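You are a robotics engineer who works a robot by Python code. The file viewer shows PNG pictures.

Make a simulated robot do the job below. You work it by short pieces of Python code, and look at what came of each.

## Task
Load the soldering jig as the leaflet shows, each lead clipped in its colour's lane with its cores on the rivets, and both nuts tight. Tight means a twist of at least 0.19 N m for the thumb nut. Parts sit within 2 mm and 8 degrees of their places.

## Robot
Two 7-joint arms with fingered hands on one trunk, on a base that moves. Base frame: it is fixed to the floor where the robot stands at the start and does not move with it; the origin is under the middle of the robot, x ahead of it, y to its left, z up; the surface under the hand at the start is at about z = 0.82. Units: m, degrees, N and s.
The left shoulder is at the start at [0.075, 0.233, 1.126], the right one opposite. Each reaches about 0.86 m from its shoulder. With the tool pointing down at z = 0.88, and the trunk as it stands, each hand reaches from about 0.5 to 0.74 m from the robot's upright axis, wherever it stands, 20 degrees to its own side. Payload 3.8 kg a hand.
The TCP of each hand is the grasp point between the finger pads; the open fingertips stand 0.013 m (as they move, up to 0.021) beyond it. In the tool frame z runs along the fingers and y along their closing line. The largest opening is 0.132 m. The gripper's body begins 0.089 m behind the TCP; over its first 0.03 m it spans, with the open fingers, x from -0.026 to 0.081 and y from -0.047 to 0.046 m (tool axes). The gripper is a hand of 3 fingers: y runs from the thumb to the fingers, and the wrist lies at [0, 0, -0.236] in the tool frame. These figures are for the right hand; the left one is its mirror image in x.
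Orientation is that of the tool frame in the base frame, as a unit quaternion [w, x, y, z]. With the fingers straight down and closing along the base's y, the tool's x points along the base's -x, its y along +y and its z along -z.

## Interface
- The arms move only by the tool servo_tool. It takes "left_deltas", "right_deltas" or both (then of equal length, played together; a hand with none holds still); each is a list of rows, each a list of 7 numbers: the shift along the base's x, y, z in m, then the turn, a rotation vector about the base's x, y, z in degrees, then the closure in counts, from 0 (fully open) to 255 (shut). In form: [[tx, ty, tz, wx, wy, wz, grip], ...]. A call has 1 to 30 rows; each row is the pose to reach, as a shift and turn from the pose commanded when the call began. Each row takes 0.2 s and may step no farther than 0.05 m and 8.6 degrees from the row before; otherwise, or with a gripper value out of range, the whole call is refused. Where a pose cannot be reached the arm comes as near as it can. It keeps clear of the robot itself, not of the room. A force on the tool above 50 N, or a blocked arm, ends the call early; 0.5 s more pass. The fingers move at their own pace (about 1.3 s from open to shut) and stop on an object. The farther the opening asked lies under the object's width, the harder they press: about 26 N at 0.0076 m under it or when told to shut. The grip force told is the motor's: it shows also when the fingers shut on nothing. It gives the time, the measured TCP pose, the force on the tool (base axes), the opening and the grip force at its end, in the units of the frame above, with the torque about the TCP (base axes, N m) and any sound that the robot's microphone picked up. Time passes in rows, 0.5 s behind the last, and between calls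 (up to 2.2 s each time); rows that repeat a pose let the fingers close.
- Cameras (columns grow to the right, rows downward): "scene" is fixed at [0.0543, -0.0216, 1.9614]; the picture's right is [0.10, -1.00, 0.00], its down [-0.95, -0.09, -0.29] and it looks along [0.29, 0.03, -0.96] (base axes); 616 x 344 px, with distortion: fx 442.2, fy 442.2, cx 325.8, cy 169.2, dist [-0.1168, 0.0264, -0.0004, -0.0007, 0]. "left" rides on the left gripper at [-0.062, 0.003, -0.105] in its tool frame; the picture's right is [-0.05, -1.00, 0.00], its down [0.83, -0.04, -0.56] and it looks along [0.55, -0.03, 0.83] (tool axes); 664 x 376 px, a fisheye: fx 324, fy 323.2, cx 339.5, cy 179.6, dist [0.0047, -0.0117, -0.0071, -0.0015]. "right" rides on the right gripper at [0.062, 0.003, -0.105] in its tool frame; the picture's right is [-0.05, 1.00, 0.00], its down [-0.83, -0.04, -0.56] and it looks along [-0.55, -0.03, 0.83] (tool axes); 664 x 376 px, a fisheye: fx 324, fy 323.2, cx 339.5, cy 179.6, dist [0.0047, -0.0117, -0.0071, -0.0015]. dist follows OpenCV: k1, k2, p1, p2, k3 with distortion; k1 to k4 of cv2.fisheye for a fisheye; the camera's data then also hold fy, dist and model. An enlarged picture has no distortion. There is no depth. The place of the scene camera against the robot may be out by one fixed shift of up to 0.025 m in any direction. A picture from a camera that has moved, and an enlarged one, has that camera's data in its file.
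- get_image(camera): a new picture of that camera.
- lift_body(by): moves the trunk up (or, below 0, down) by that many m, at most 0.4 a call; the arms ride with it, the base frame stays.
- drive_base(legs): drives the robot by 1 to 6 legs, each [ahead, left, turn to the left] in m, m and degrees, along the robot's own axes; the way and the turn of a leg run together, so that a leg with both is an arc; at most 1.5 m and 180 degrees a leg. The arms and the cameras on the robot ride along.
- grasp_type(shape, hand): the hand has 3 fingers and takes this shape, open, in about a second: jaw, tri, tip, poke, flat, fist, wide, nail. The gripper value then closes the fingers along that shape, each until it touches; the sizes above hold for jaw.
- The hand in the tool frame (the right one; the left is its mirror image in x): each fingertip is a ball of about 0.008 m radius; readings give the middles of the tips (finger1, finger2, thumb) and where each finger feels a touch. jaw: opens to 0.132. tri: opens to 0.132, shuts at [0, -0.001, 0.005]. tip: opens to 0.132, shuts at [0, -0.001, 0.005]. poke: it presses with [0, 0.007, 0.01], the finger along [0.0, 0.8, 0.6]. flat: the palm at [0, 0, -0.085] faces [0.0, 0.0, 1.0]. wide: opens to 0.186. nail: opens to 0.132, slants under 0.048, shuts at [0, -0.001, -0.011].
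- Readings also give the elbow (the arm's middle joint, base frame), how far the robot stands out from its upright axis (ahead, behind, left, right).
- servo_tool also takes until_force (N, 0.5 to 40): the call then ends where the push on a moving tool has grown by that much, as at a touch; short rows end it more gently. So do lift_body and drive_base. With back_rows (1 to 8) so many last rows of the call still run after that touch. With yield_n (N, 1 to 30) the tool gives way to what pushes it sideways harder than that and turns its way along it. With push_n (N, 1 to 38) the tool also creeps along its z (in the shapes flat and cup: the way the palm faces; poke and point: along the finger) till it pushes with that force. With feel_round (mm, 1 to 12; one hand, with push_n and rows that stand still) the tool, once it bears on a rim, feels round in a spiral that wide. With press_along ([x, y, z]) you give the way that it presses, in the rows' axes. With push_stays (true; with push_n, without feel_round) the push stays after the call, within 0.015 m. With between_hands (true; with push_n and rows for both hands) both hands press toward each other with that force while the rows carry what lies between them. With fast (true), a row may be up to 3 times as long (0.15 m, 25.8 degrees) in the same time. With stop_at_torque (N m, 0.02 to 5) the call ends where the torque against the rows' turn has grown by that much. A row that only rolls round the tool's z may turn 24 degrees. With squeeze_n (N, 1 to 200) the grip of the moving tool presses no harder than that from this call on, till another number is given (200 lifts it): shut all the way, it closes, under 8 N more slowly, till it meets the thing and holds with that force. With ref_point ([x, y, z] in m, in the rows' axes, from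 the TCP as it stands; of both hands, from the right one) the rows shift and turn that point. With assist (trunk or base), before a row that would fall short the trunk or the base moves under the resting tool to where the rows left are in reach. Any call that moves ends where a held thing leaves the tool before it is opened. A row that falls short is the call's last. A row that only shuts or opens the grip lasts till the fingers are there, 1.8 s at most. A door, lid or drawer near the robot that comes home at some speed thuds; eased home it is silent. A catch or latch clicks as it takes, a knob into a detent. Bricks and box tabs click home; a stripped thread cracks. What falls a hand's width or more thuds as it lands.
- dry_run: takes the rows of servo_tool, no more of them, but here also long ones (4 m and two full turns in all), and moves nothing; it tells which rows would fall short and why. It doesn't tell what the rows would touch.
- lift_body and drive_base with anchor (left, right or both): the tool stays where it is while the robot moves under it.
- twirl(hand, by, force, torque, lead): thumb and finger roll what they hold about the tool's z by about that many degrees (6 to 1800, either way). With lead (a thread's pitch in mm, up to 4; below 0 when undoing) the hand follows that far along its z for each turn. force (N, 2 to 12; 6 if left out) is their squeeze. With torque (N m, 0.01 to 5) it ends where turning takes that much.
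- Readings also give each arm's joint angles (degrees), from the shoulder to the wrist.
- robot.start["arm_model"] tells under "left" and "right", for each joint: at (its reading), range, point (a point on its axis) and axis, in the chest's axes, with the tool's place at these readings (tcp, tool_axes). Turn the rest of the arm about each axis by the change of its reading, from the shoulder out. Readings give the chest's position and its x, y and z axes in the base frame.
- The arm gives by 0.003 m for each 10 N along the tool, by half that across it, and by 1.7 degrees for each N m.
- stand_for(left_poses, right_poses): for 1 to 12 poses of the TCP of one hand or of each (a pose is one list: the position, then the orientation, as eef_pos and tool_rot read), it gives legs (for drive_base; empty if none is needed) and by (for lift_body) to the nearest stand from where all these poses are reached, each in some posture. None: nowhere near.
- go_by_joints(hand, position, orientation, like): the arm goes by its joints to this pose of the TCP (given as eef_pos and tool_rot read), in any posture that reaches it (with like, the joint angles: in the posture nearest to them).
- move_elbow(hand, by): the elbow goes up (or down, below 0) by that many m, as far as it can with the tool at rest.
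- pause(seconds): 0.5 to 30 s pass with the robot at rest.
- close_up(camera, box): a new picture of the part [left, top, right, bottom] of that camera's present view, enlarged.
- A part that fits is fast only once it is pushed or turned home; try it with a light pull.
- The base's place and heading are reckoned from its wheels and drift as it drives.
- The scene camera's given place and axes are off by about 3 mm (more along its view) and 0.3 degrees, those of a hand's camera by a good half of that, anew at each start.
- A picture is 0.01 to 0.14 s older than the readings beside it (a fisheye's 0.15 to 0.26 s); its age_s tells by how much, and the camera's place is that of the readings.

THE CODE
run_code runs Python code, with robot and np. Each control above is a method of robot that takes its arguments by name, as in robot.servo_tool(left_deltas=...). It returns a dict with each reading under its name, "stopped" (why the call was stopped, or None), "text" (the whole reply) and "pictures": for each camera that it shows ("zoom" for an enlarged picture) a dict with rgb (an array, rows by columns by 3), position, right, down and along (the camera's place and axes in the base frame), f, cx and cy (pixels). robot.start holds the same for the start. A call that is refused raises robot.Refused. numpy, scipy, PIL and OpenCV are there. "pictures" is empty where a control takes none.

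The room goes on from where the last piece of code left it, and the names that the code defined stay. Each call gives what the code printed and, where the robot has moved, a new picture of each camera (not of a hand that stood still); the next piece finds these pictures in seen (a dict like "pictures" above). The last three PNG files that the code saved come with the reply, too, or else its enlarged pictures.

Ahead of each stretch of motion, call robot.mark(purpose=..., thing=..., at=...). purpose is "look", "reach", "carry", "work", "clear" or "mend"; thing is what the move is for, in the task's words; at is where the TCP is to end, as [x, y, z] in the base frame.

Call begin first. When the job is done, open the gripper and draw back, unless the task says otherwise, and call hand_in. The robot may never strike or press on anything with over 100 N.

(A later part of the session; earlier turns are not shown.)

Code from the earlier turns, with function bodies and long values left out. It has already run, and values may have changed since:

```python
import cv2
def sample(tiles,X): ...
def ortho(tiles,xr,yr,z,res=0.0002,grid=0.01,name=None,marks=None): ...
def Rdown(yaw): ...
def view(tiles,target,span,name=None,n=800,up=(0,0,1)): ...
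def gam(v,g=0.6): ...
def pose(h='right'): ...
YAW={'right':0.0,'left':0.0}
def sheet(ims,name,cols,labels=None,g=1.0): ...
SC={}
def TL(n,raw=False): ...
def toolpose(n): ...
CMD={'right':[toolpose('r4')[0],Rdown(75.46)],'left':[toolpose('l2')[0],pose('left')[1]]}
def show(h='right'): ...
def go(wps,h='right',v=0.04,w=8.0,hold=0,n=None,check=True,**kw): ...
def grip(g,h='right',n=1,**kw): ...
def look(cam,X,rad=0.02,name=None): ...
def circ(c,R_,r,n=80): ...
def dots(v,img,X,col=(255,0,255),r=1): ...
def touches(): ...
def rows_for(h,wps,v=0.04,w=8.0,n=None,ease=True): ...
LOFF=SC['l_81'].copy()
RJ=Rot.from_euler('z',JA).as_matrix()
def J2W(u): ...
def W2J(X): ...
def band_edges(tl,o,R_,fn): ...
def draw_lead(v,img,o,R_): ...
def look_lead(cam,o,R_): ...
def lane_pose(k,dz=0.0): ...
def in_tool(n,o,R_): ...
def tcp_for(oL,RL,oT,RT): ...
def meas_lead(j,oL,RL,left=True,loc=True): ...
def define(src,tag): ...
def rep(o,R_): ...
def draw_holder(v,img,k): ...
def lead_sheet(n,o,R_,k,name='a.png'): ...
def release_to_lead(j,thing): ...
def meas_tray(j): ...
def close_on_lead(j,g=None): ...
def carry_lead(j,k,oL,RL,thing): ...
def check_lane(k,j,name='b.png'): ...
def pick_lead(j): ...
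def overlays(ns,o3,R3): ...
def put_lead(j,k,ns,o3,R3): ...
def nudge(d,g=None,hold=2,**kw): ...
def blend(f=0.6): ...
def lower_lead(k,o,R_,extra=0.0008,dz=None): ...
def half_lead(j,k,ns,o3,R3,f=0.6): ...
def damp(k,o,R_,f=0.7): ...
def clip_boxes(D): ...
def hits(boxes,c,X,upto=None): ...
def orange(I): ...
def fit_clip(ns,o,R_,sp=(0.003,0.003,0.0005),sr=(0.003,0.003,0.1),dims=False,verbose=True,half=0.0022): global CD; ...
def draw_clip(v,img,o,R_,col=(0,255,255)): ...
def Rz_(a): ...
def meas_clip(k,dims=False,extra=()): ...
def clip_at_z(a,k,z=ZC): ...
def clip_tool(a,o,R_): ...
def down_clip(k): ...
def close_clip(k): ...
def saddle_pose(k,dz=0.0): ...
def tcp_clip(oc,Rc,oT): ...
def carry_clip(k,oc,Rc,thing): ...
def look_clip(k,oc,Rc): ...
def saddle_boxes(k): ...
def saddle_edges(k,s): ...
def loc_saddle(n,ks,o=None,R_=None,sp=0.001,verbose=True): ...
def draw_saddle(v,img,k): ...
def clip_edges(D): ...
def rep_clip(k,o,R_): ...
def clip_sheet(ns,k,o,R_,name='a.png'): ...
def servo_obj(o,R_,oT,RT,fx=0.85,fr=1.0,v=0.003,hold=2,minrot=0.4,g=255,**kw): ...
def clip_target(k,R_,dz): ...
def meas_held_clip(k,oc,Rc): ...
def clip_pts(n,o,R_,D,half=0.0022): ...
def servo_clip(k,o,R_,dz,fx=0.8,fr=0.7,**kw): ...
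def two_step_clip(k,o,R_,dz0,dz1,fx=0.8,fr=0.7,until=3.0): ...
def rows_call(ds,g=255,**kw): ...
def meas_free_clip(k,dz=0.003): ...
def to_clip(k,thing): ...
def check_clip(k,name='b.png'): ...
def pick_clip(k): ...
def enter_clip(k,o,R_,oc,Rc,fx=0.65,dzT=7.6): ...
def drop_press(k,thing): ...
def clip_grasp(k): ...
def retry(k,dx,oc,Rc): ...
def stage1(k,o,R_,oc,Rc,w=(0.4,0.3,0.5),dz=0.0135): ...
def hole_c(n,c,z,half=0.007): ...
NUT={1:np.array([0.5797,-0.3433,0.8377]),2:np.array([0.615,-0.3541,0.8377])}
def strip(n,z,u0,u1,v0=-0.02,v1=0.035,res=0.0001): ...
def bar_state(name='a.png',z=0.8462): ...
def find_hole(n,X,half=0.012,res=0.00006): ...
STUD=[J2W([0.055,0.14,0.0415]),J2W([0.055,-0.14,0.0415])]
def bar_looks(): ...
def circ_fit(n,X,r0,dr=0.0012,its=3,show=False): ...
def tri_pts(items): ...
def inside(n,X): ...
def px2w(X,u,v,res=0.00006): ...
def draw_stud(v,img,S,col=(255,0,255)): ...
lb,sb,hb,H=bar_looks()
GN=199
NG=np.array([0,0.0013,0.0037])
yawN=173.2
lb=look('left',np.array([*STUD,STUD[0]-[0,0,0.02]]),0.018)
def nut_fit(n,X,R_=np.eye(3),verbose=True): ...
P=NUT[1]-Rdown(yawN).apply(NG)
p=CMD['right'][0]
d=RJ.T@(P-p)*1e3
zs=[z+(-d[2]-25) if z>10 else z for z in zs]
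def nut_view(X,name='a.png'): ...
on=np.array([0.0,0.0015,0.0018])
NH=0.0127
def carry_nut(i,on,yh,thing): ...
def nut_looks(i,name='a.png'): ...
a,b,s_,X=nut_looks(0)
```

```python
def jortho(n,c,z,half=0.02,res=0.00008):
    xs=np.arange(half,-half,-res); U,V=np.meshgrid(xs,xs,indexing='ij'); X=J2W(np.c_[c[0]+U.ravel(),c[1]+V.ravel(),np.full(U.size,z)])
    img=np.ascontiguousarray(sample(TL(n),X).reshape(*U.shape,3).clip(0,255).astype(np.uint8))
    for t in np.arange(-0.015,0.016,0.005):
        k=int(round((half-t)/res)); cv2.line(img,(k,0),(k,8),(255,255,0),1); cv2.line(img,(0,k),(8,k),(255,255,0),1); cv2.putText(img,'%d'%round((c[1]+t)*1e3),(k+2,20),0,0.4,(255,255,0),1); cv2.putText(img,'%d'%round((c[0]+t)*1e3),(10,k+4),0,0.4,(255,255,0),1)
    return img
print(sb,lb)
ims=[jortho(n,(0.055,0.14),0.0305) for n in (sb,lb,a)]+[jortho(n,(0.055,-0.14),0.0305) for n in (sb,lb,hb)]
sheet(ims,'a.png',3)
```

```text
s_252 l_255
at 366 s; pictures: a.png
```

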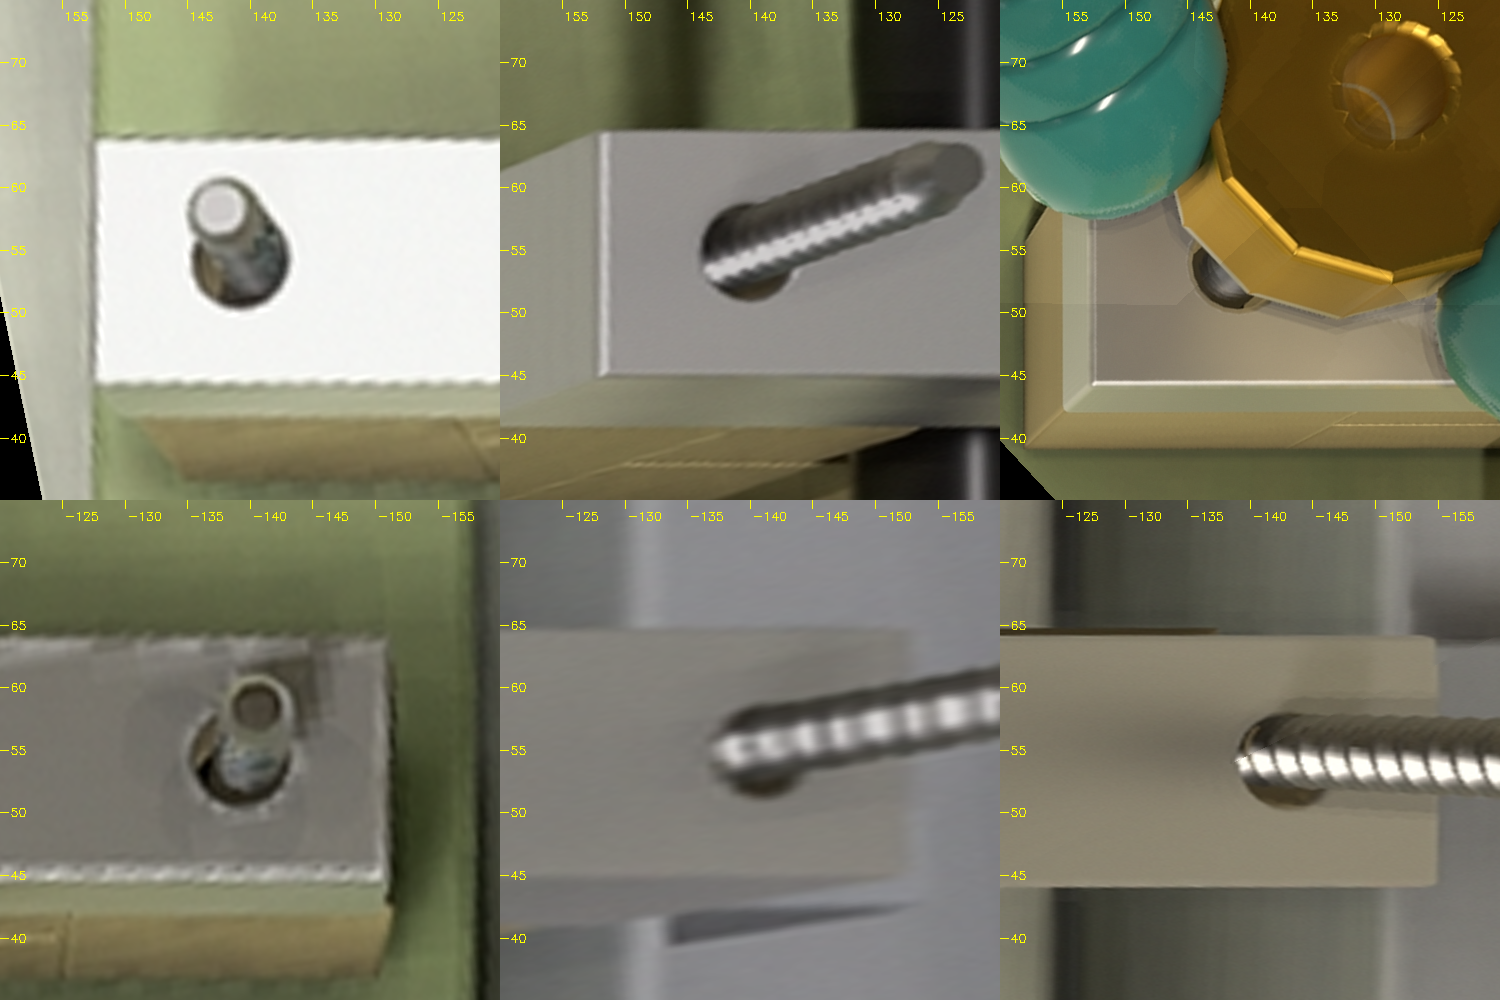

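```python
print(a,b,s_,on,STUD,NH)
a,b,s_,X=nut_looks(0)
print(a,b,s_,X)
show()
```

```text
r_260 l_261 s_262 [0.     0.0015 0.0018] [array([0.3898, 0.1793, 0.8743]), array([ 0.3723, -0.1001,  0.8743])] 0.0127
r_263 l_264 s_265 [0.3914 0.1787 0.8893]
right t=365.7 read [0.3903 0.1777 0.8911] read-cmd mm [ 1.6 -0.6 -2.2] drot [-0.35 -0.22 -0.2 ] F [-0.5, -0.7, -1.0] M [0.02, -0.03, 0.04] w 0.0154 gf 9.3 q [112.4, 14.0, -69.6, 63.7, -94.1, 93.1, -140.0] el [0.3216, -0.1147, 1.1118] | stopped: None
at 366 s; pictures: a.png
```

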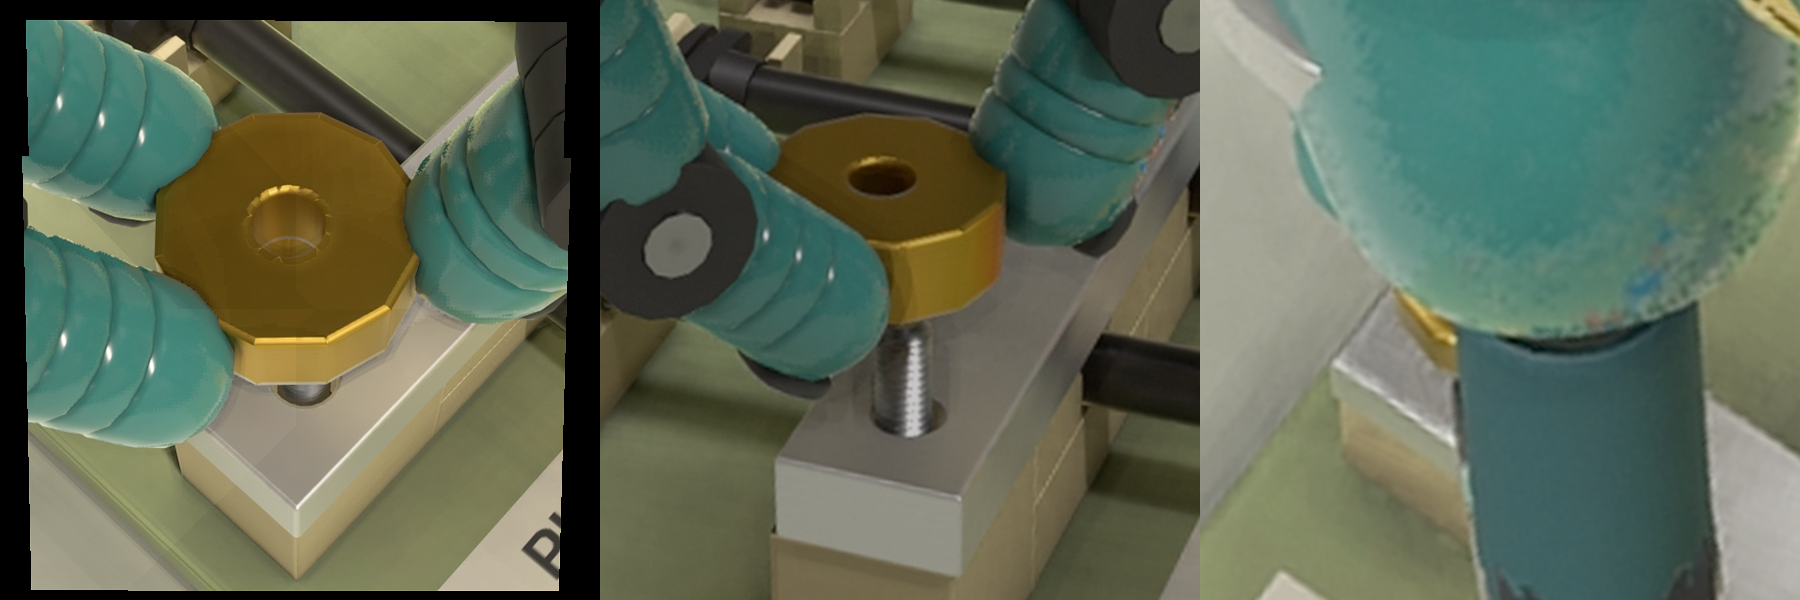

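```python
Xn=X.copy()
Sb=STUD[0]-[0,0,0.011]
ims=[find_hole(a,Xn),find_hole(b,Xn),find_hole(a,Sb),find_hole(b,Sb)]
ims=[cv2.resize(gam(i,0.7),(800,800),interpolation=cv2.INTER_CUBIC) for i in ims]
for i in ims:
    cv2.drawMarker(i,(400,400),(255,0,255),0,14,1)
sheet(ims,'a.png',2)
print(TL(a)[0]['position'],TL(b)[0]['position'],LOFF)
```

```text
[0.3525 0.2255 0.9939] [0.3097 0.4488 1.0595] [ 0.0003 -0.0002 -0.0002 -0.0004 -0.0009  0.0005]
at 366 s; pictures: a.png
```

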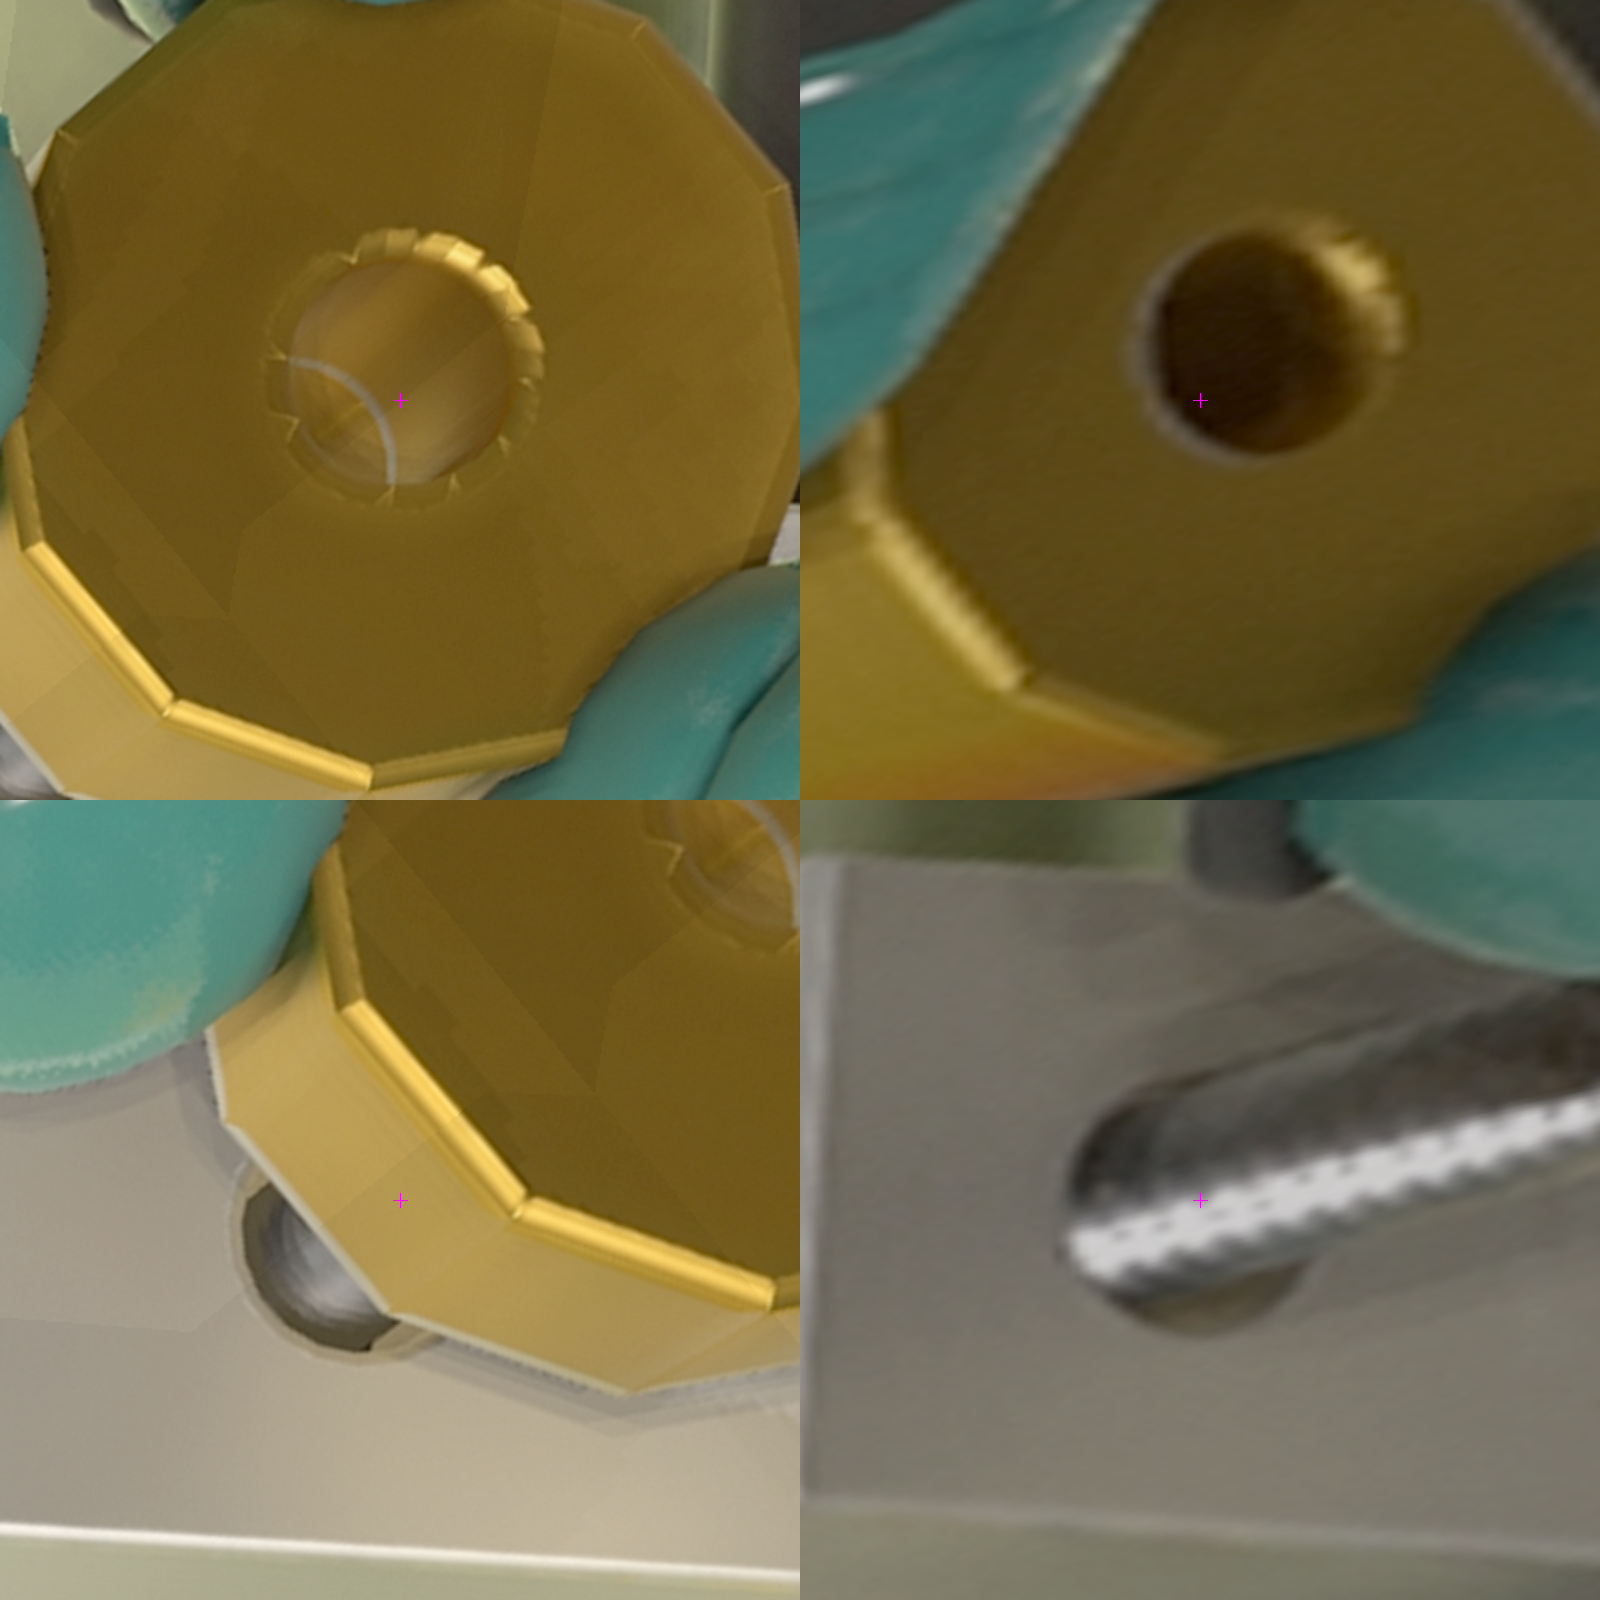

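```python
Pn,e=tri_pts([(a,px2w(Xn,201,185),1),(b,px2w(Xn,234,170),1)]); print('nut',Pn,e,W2J(Pn)*1e3)
Ph,e=tri_pts([(a,px2w(Sb,182.5,216.5),1),(b,px2w(Sb,195,202.5),1)]); print('barhole',Ph,e,W2J(Ph)*1e3)
print(W2J(px2w(Xn,201,185))*1e3,W2J(px2w(Xn,234,170))*1e3, W2J(px2w(Sb,182.5,216.5))*1e3,W2J(px2w(Sb,195,202.5))*1e3)
ims=[]
for n in (a,b):
    v=view(TL(n),(Pn+STUD[0])/2-[0,0,0.005],0.04,n=800); img=np.ascontiguousarray(gam(v['rgb'],0.7)); draw_stud(v,img,STUD[0])
    dots(v,img,circ(Pn,np.eye(3),0.0034,24),(0,255,0),1); dots(v,img,circ(Pn,np.eye(3),0.0122,48),(0,255,0),1);dots(v,img,circ(Pn-[0,0,0.008],np.eye(3),0.0122,48),(0,255,0),1)
    dots(v,img,np.array([Pn-[0,0,z] for z in np.arange(0,0.028,0.001)]),(0,255,255),1)
    dots(v,img,np.array([STUD[0]-[0,0,z] for z in np.arange(-0.015,0.012,0.001)]),(255,0,0),1)
    ims.append(img)
sheet(ims,'a.png',2)
```

```text
nut [0.3921 0.1793 0.8909] [0.34, 0.34] [ 57.2793 140.1564  58.1091]
barhole [0.389  0.1806 0.864 ] [0.36, 0.36] [ 54.112  141.2478  31.18  ]
[ 57.568  139.4812  56.5262] [ 58.5898 137.5613  56.5262] [ 53.9464 140.9861  30.5   ] [ 54.8316 140.29    30.5   ]
at 366 s; pictures: a.png
```

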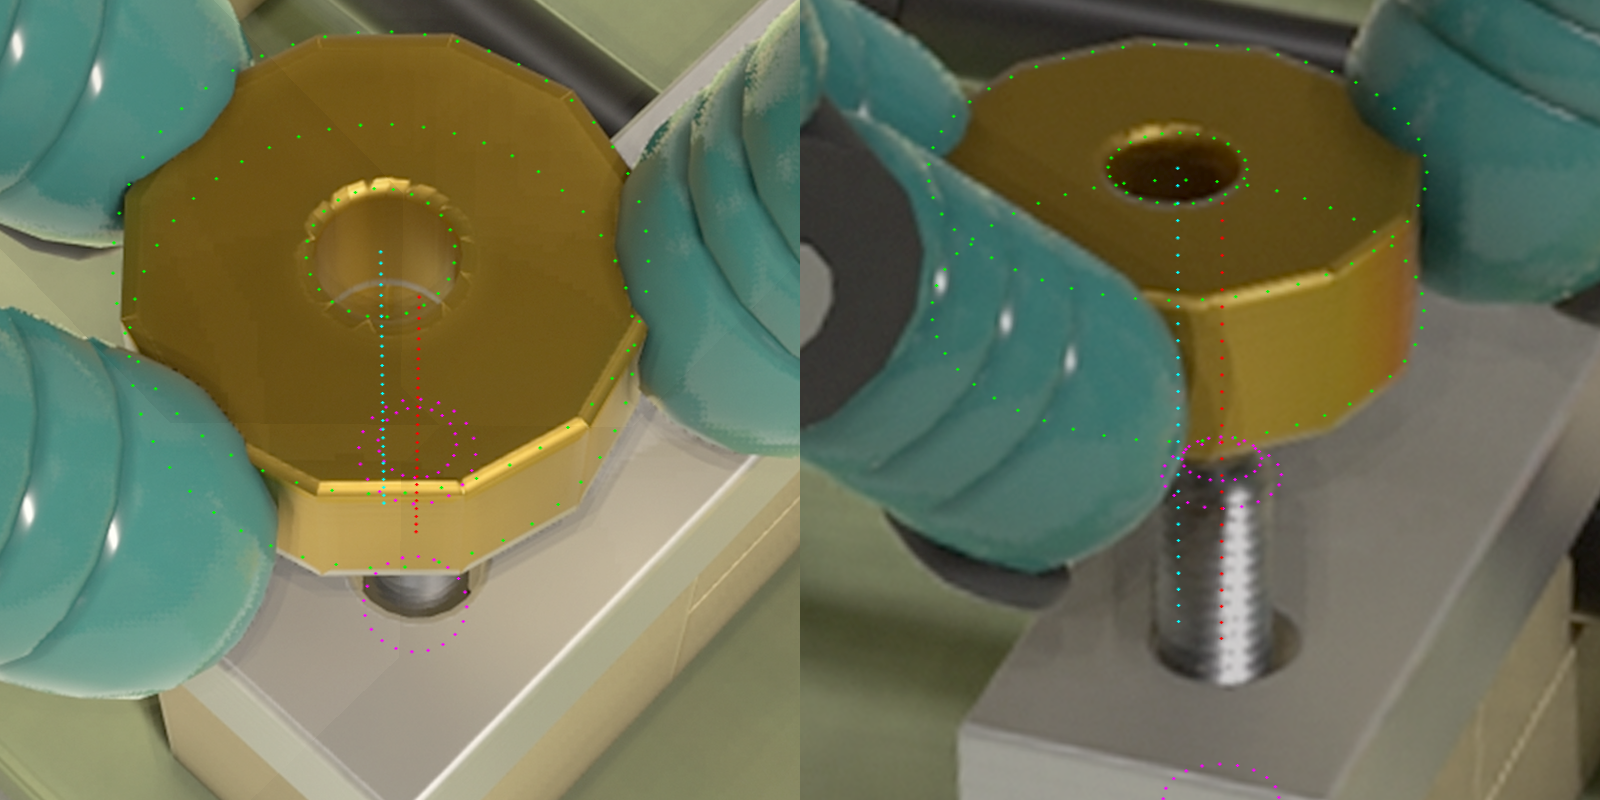

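```python
robot.mark(purpose='carry',thing='thumb nut onto the left stud',at=[0.3882,0.1782,0.8865])
r=rows_call([[-1.1,0.2,-0.4],[-2.2,0.35,-1.0],[-2.2,0.35,-1.0],[-2.2,0.35,-1.0],[-2.2,0.35,-1.0]])
define('''
def nut_meas(i,Pg,name='a.png',r0=0.0034):
    a=look('right',np.array([Pg,STUD[i]-[0,0,0.012]]),0.02); b=look('left',np.array([Pg,STUD[i]-[0,0,0.015]]),0.02); SC[b]=LOFF.copy()
    ims=[]
    for n in (a,b):
        v=view(TL(n),(Pg+STUD[i])/2-[0,0,0.005],0.04,n=800); img=np.ascontiguousarray(gam(v['rgb'],0.7))
        dots(v,img,circ(Pg,np.eye(3),0.0034,24),(0,255,0),1); dots(v,img,circ(Pg,np.eye(3),0.0122,48),(0,255,0),1)
        dots(v,img,np.array([Pg-[0,0,z] for z in np.arange(0,0.028,0.001)]),(0,255,255),1)
        ims.append(img)
    sheet(ims,name,2); return a,b
''','nutmeas')
p_prev=np.array([0.3903,0.1777,0.8911]); Pg=Pn+pose('right')[0]-p_prev
a,b=nut_meas(0,Pg); print(Pg,W2J(Pg)*1e3)
```

```text
right t=366.8 read [0.3875 0.1776 0.8906] read-cmd mm [ 1.  -1.2 -1.7] drot [-0.35 -0.22 -0.2 ] F [-0.5, 0.2, -0.5] M [-0.01, 0.01, -0.01] w 0.0166 gf 8.8 q [112.3, 14.2, -69.6, 64.6, -94.1, 93.1, -139.2] el [0.3198, -0.1128, 1.1088] | stopped: None
   right_mean force : [-0.32, -0.16, -0.11]
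   right_touch : [[0.0081, 0.0115, 0.0058], [-0.0077, 0.0123, 0.0045], [0.0009, -0.0101, 0.004]]
   right joints allow a turn about the tool's z of : [310.0, -30.0]
[0.3893 0.1792 0.8904] [ 54.491  139.8817  57.6091]
at 367 s; pictures: scene, right, a.png
```

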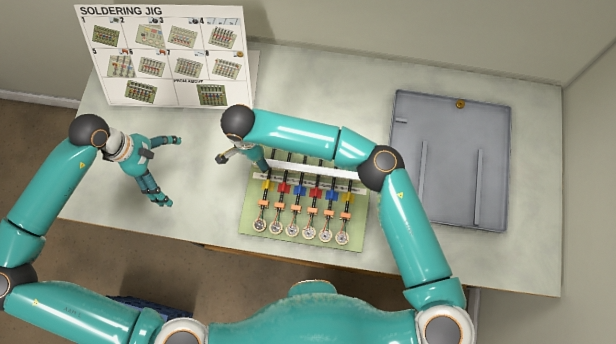

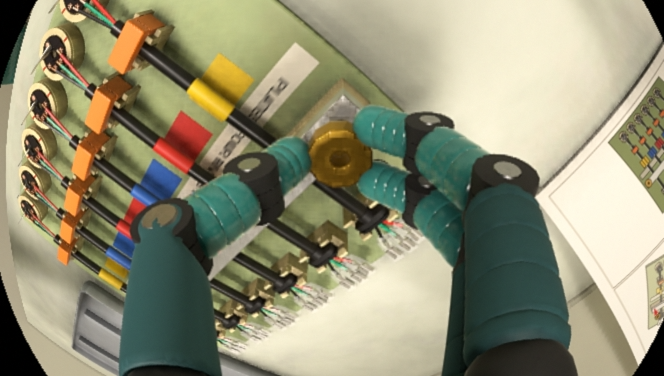

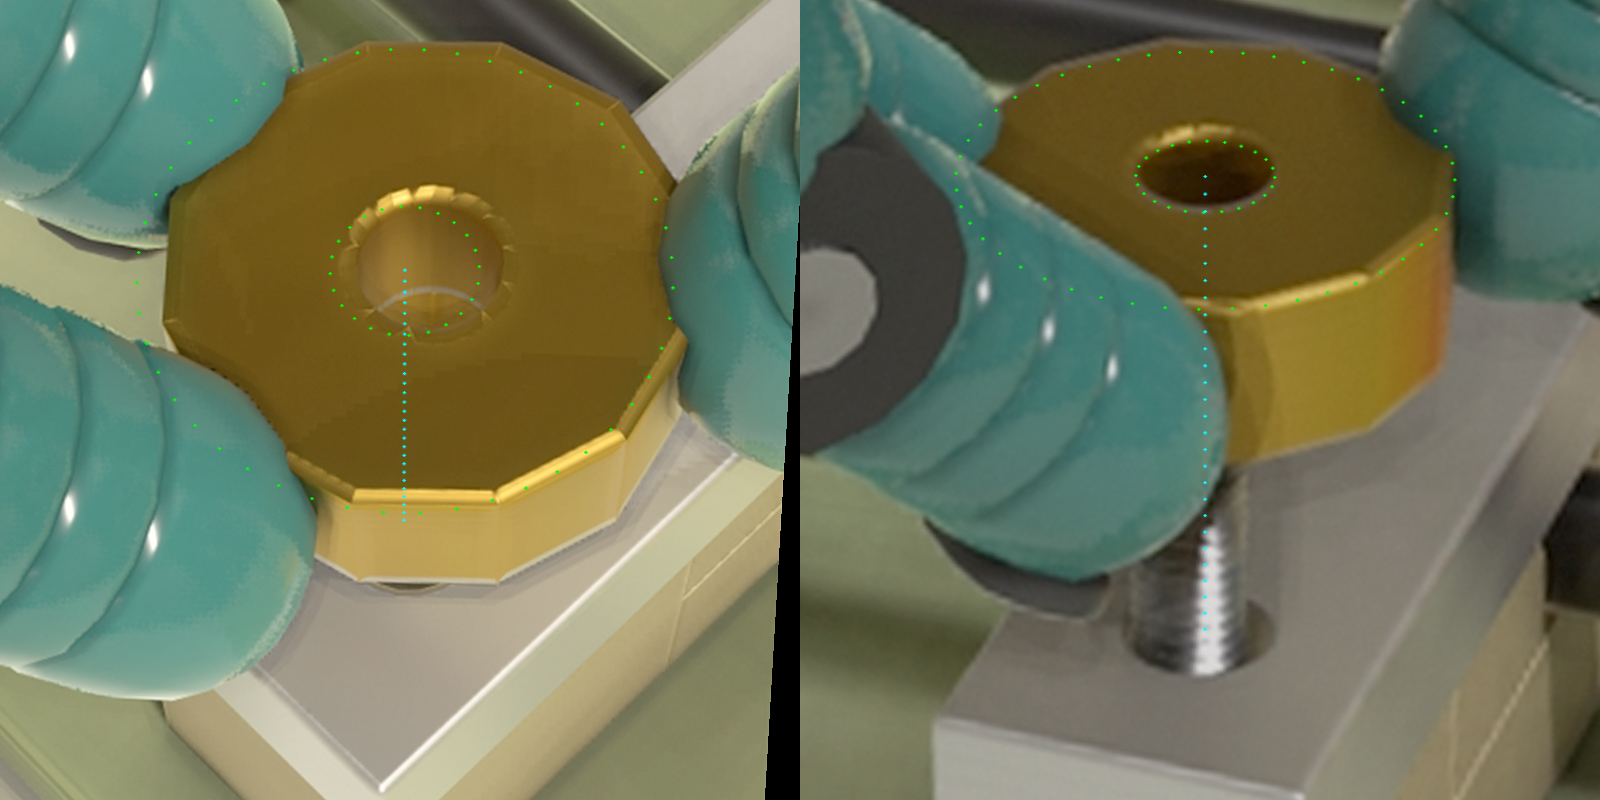

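```python
print(toolpose('r_263')[0],toolpose(a)[0])
define('''
def nut_fit(a,b,Pg):
    out=[]
    for n in (a,b):
        Xc,r_,e=circ_fit(n,Pg,0.0034,0.0012); out.append(Xc)
    return out
''','nutfit')
Sb=STUD[0]-[0,0,0.011]
ims=[find_hole(a,Pg),find_hole(b,Pg),find_hole(a,Sb),find_hole(b,Sb)]
ims=[cv2.resize(gam(i,0.7),(800,800),interpolation=cv2.INTER_CUBIC) for i in ims]
for i in ims:
    cv2.drawMarker(i,(400,400),(255,0,255),0,14,1)
sheet(ims,'a.png',2)
sheet([jortho(n,(0.052,0.143),0.0305,half=0.016,res=0.00005) for n in ('r_263',a,'l_264',b)],'b.png',2,g=0.7)
```

```text
[0.3906 0.1778 0.8919] [0.3873 0.1766 0.8911]
at 367 s; pictures: a.png, b.png
```

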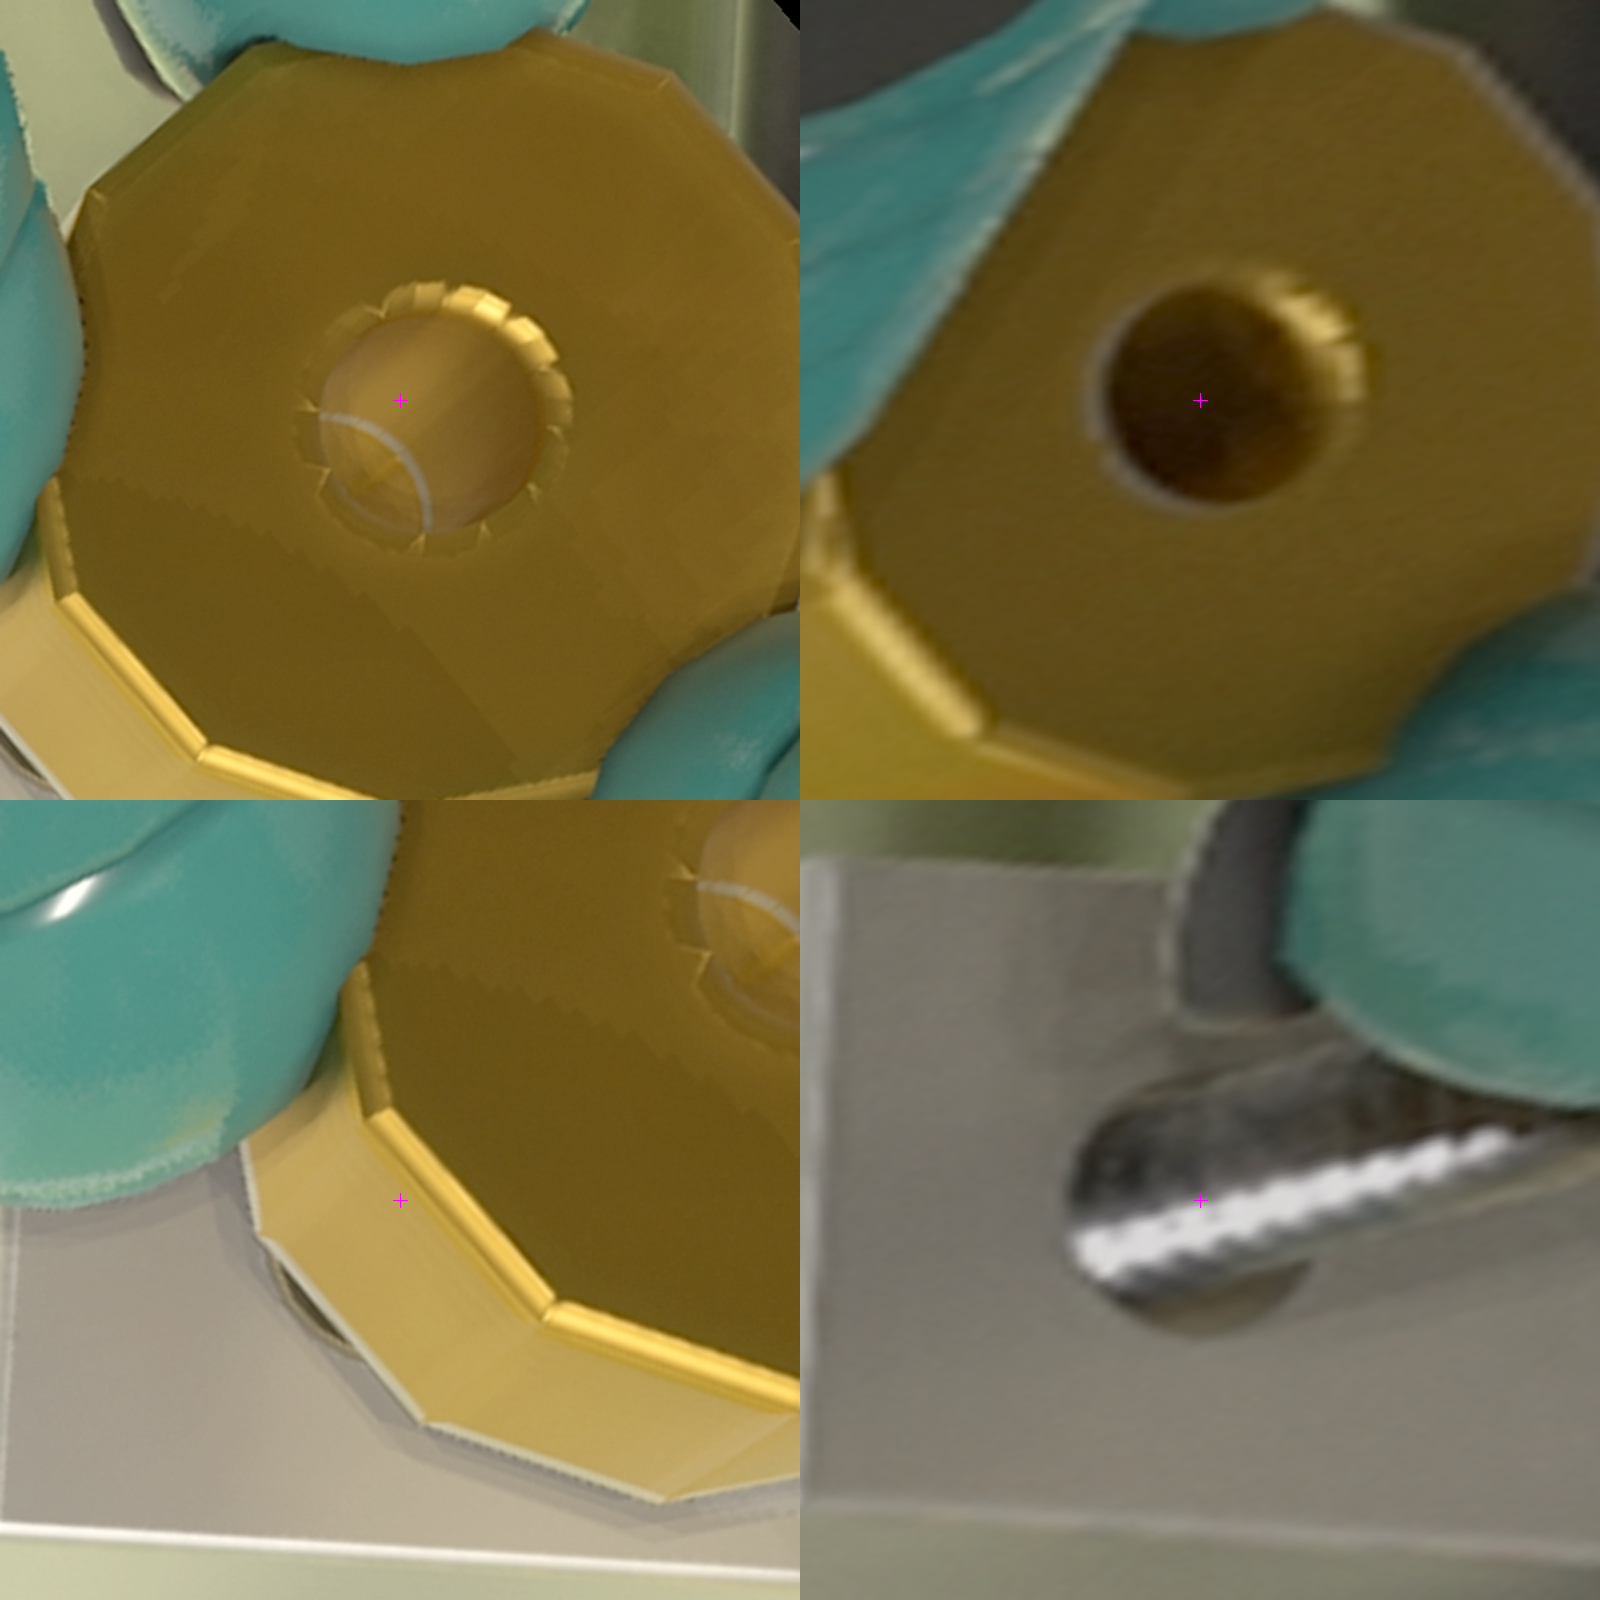

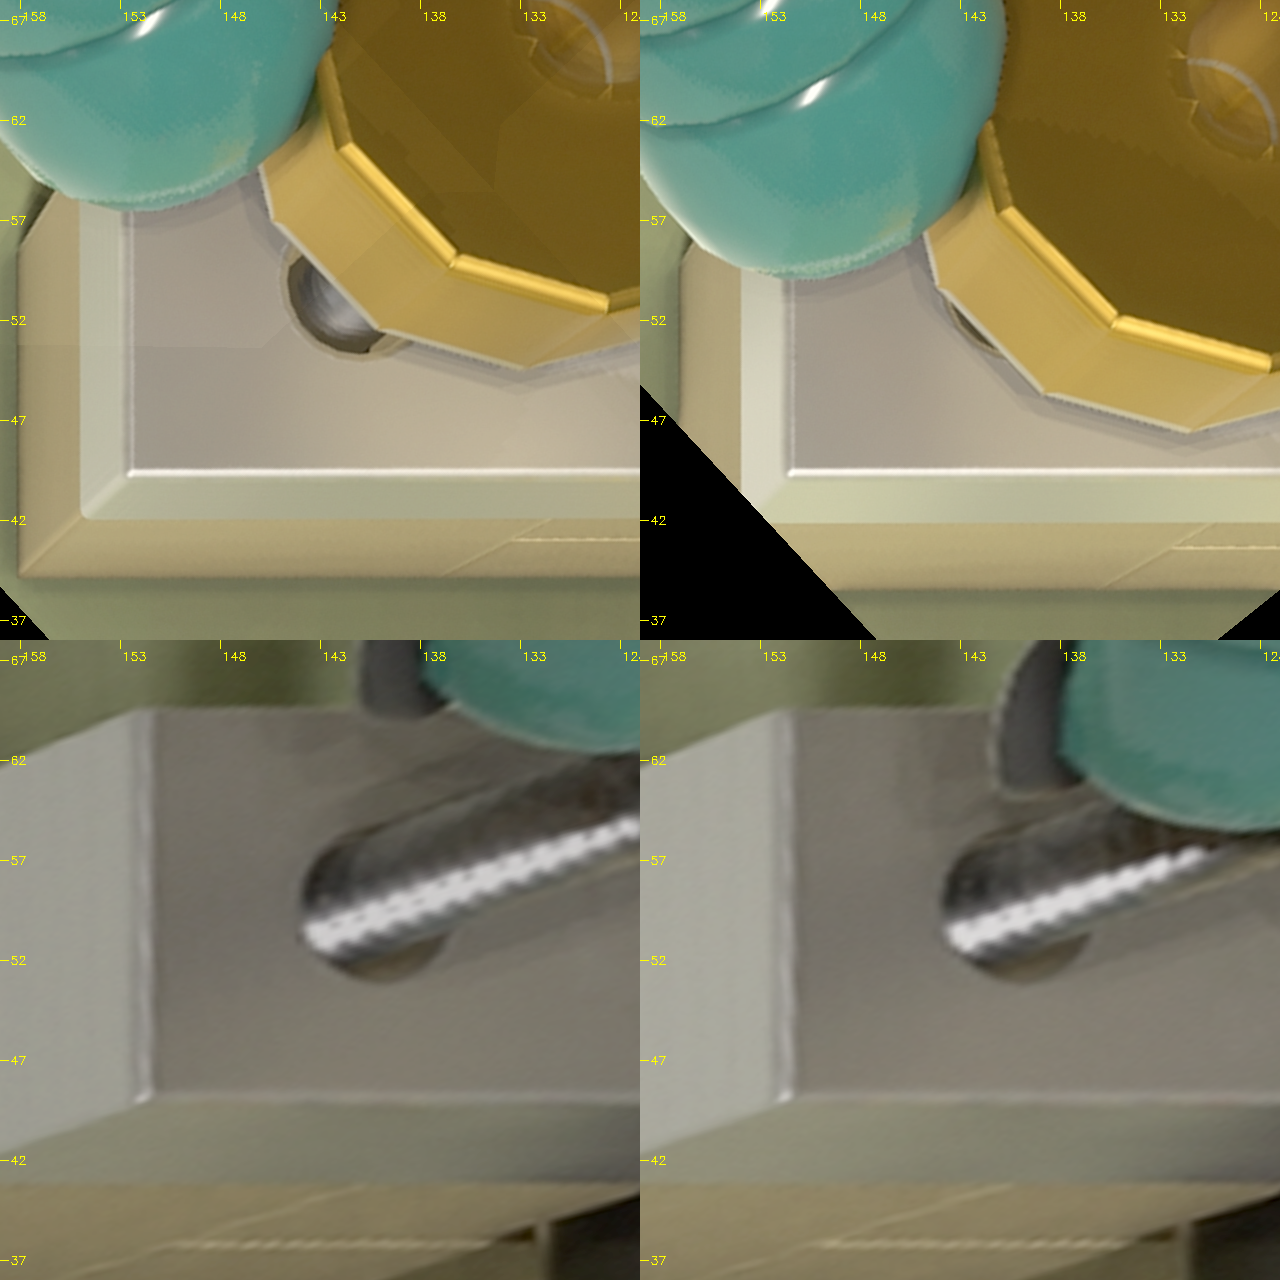

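```python
a,b=nut_meas(0,Pg); print(toolpose(a)[0])
ims=[find_hole(a,Pg),find_hole(b,Pg)]
ims=[cv2.resize(gam(i,0.7),(640,640),interpolation=cv2.INTER_CUBIC) for i in ims]
for i in ims:
    cv2.drawMarker(i,(320,320),(255,0,255),0,14,1)
sheet(ims+[gam(jortho(n,(0.052,0.143),0.0305,half=0.016,res=0.00005),0.7) for n in (a,b)],'b.png',2)
```

```text
[0.3873 0.1766 0.8911]
at 367 s; pictures: a.png, b.png
```

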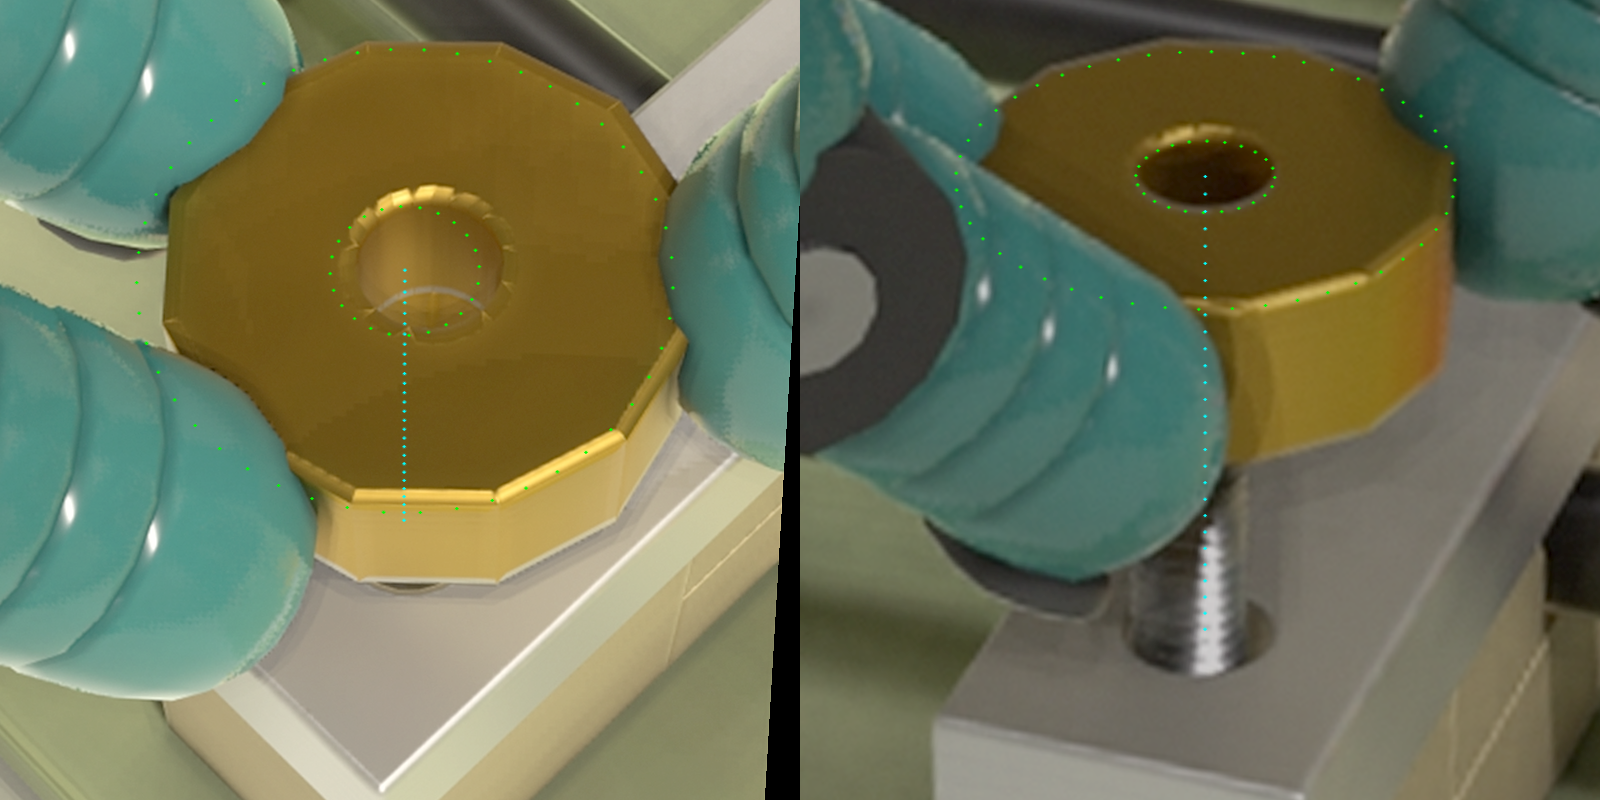

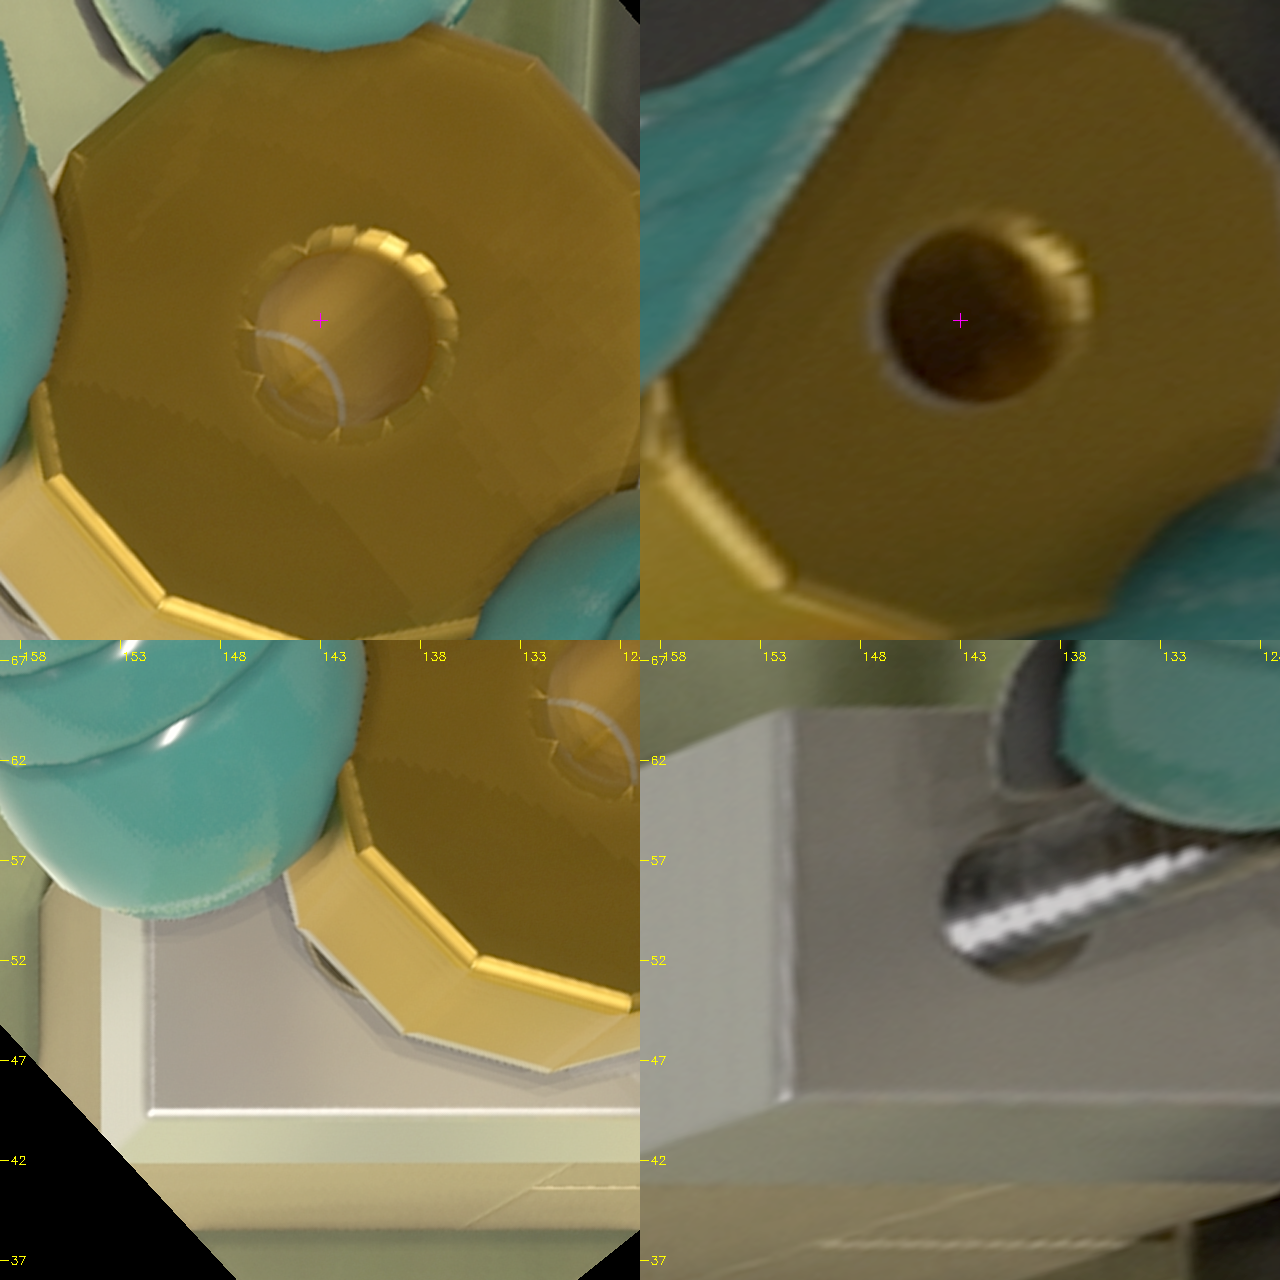

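```python
define('''
def tri_sh(items):
    A=np.zeros((3,3)); b=np.zeros(3); L=[]
    for n,X,sh in items:
        c=TL(n)[0]['position']+sh; X=X+sh; d=(X-c)/np.linalg.norm(X-c); M=(np.eye(3)-np.outer(d,d)); A+=M; b+=M@c; L.append((c,d))
    P=np.linalg.solve(A,b); return P,[round(float(np.linalg.norm(np.cross(P-c,d))*1e3),2) for c,d in L]
''','trish')
# reference: bar corner (44.4,152.4) ; right cam sees (44.4,151.5), left sees (45.1,151.7)
shR=RJ@np.array([0,0.9,0])*1e-3; shL=RJ@np.array([-0.7,0.7,0])*1e-3
P2,e=tri_sh([(a,px2w(Pg,215,211.3),shR),(b,px2w(Pg,210,195),shL)]); print(W2J(P2)*1e3,e)
P1,e=tri_sh([('r_263',px2w(Xn,201,185),RJ@np.array([0,-0.1,0])*1e-3),('l_264',px2w(Xn,234,170),shL)]); print(W2J(P1)*1e3,e)
Ph,e=tri_sh([('r_263',px2w(Sb,182.5,216.5),RJ@np.array([0,-0.1,0])*1e-3),('l_264',px2w(Sb,195,202.5),shL)]); print(W2J(Ph)*1e3,e)
```

```text
[ 54.0867 139.7619  57.4238] [0.13, 0.13]
[ 57.2474 139.7893  57.4873] [0.07, 0.07]
[ 54.0778 140.8628  30.3964] [0.1, 0.1]
at 367 s; pictures: none, as the robot has not moved
```

```python
robot.mark(purpose='carry',thing='thumb nut onto the left stud',at=[0.3882,0.1778,0.8855])
ds=[[0.5,0.1,-0.5],[0.8,0.2,-1.1]]+[[0.8,0.2,-z] for z in np.arange(1.8,8.0,0.7)]
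r=rows_call(ds,until_force=2.5)
Pg=P2+pose('right')[0]-np.array([0.3875,0.1776,0.8906])
a,b=nut_meas(0,Pg); print(W2J(Pg)*1e3)
```

```text
right t=369.2 read [0.3876 0.1785 0.8852] read-cmd mm [ 0.3 -0.5  0.3] drot [-0.35 -0.22 -0.2 ] F [1.2, -0.6, -0.3] M [-0.01, 0.0, 0.01] w 0.0166 gf 9.2 q [111.9, 13.8, -70.0, 64.3, -94.5, 92.5, -139.3] el [0.32, -0.1112, 1.1077] | stopped: None
   right_touch : [[0.0084, 0.0111, 0.005], [-0.0069, 0.0129, 0.0048], [0.0006, -0.0097, 0.0047]]
   right joints allow a turn about the tool's z of : [310.0, -30.0]
[ 54.1303 140.6664  52.0238]
at 369 s; pictures: scene, right, a.png
```

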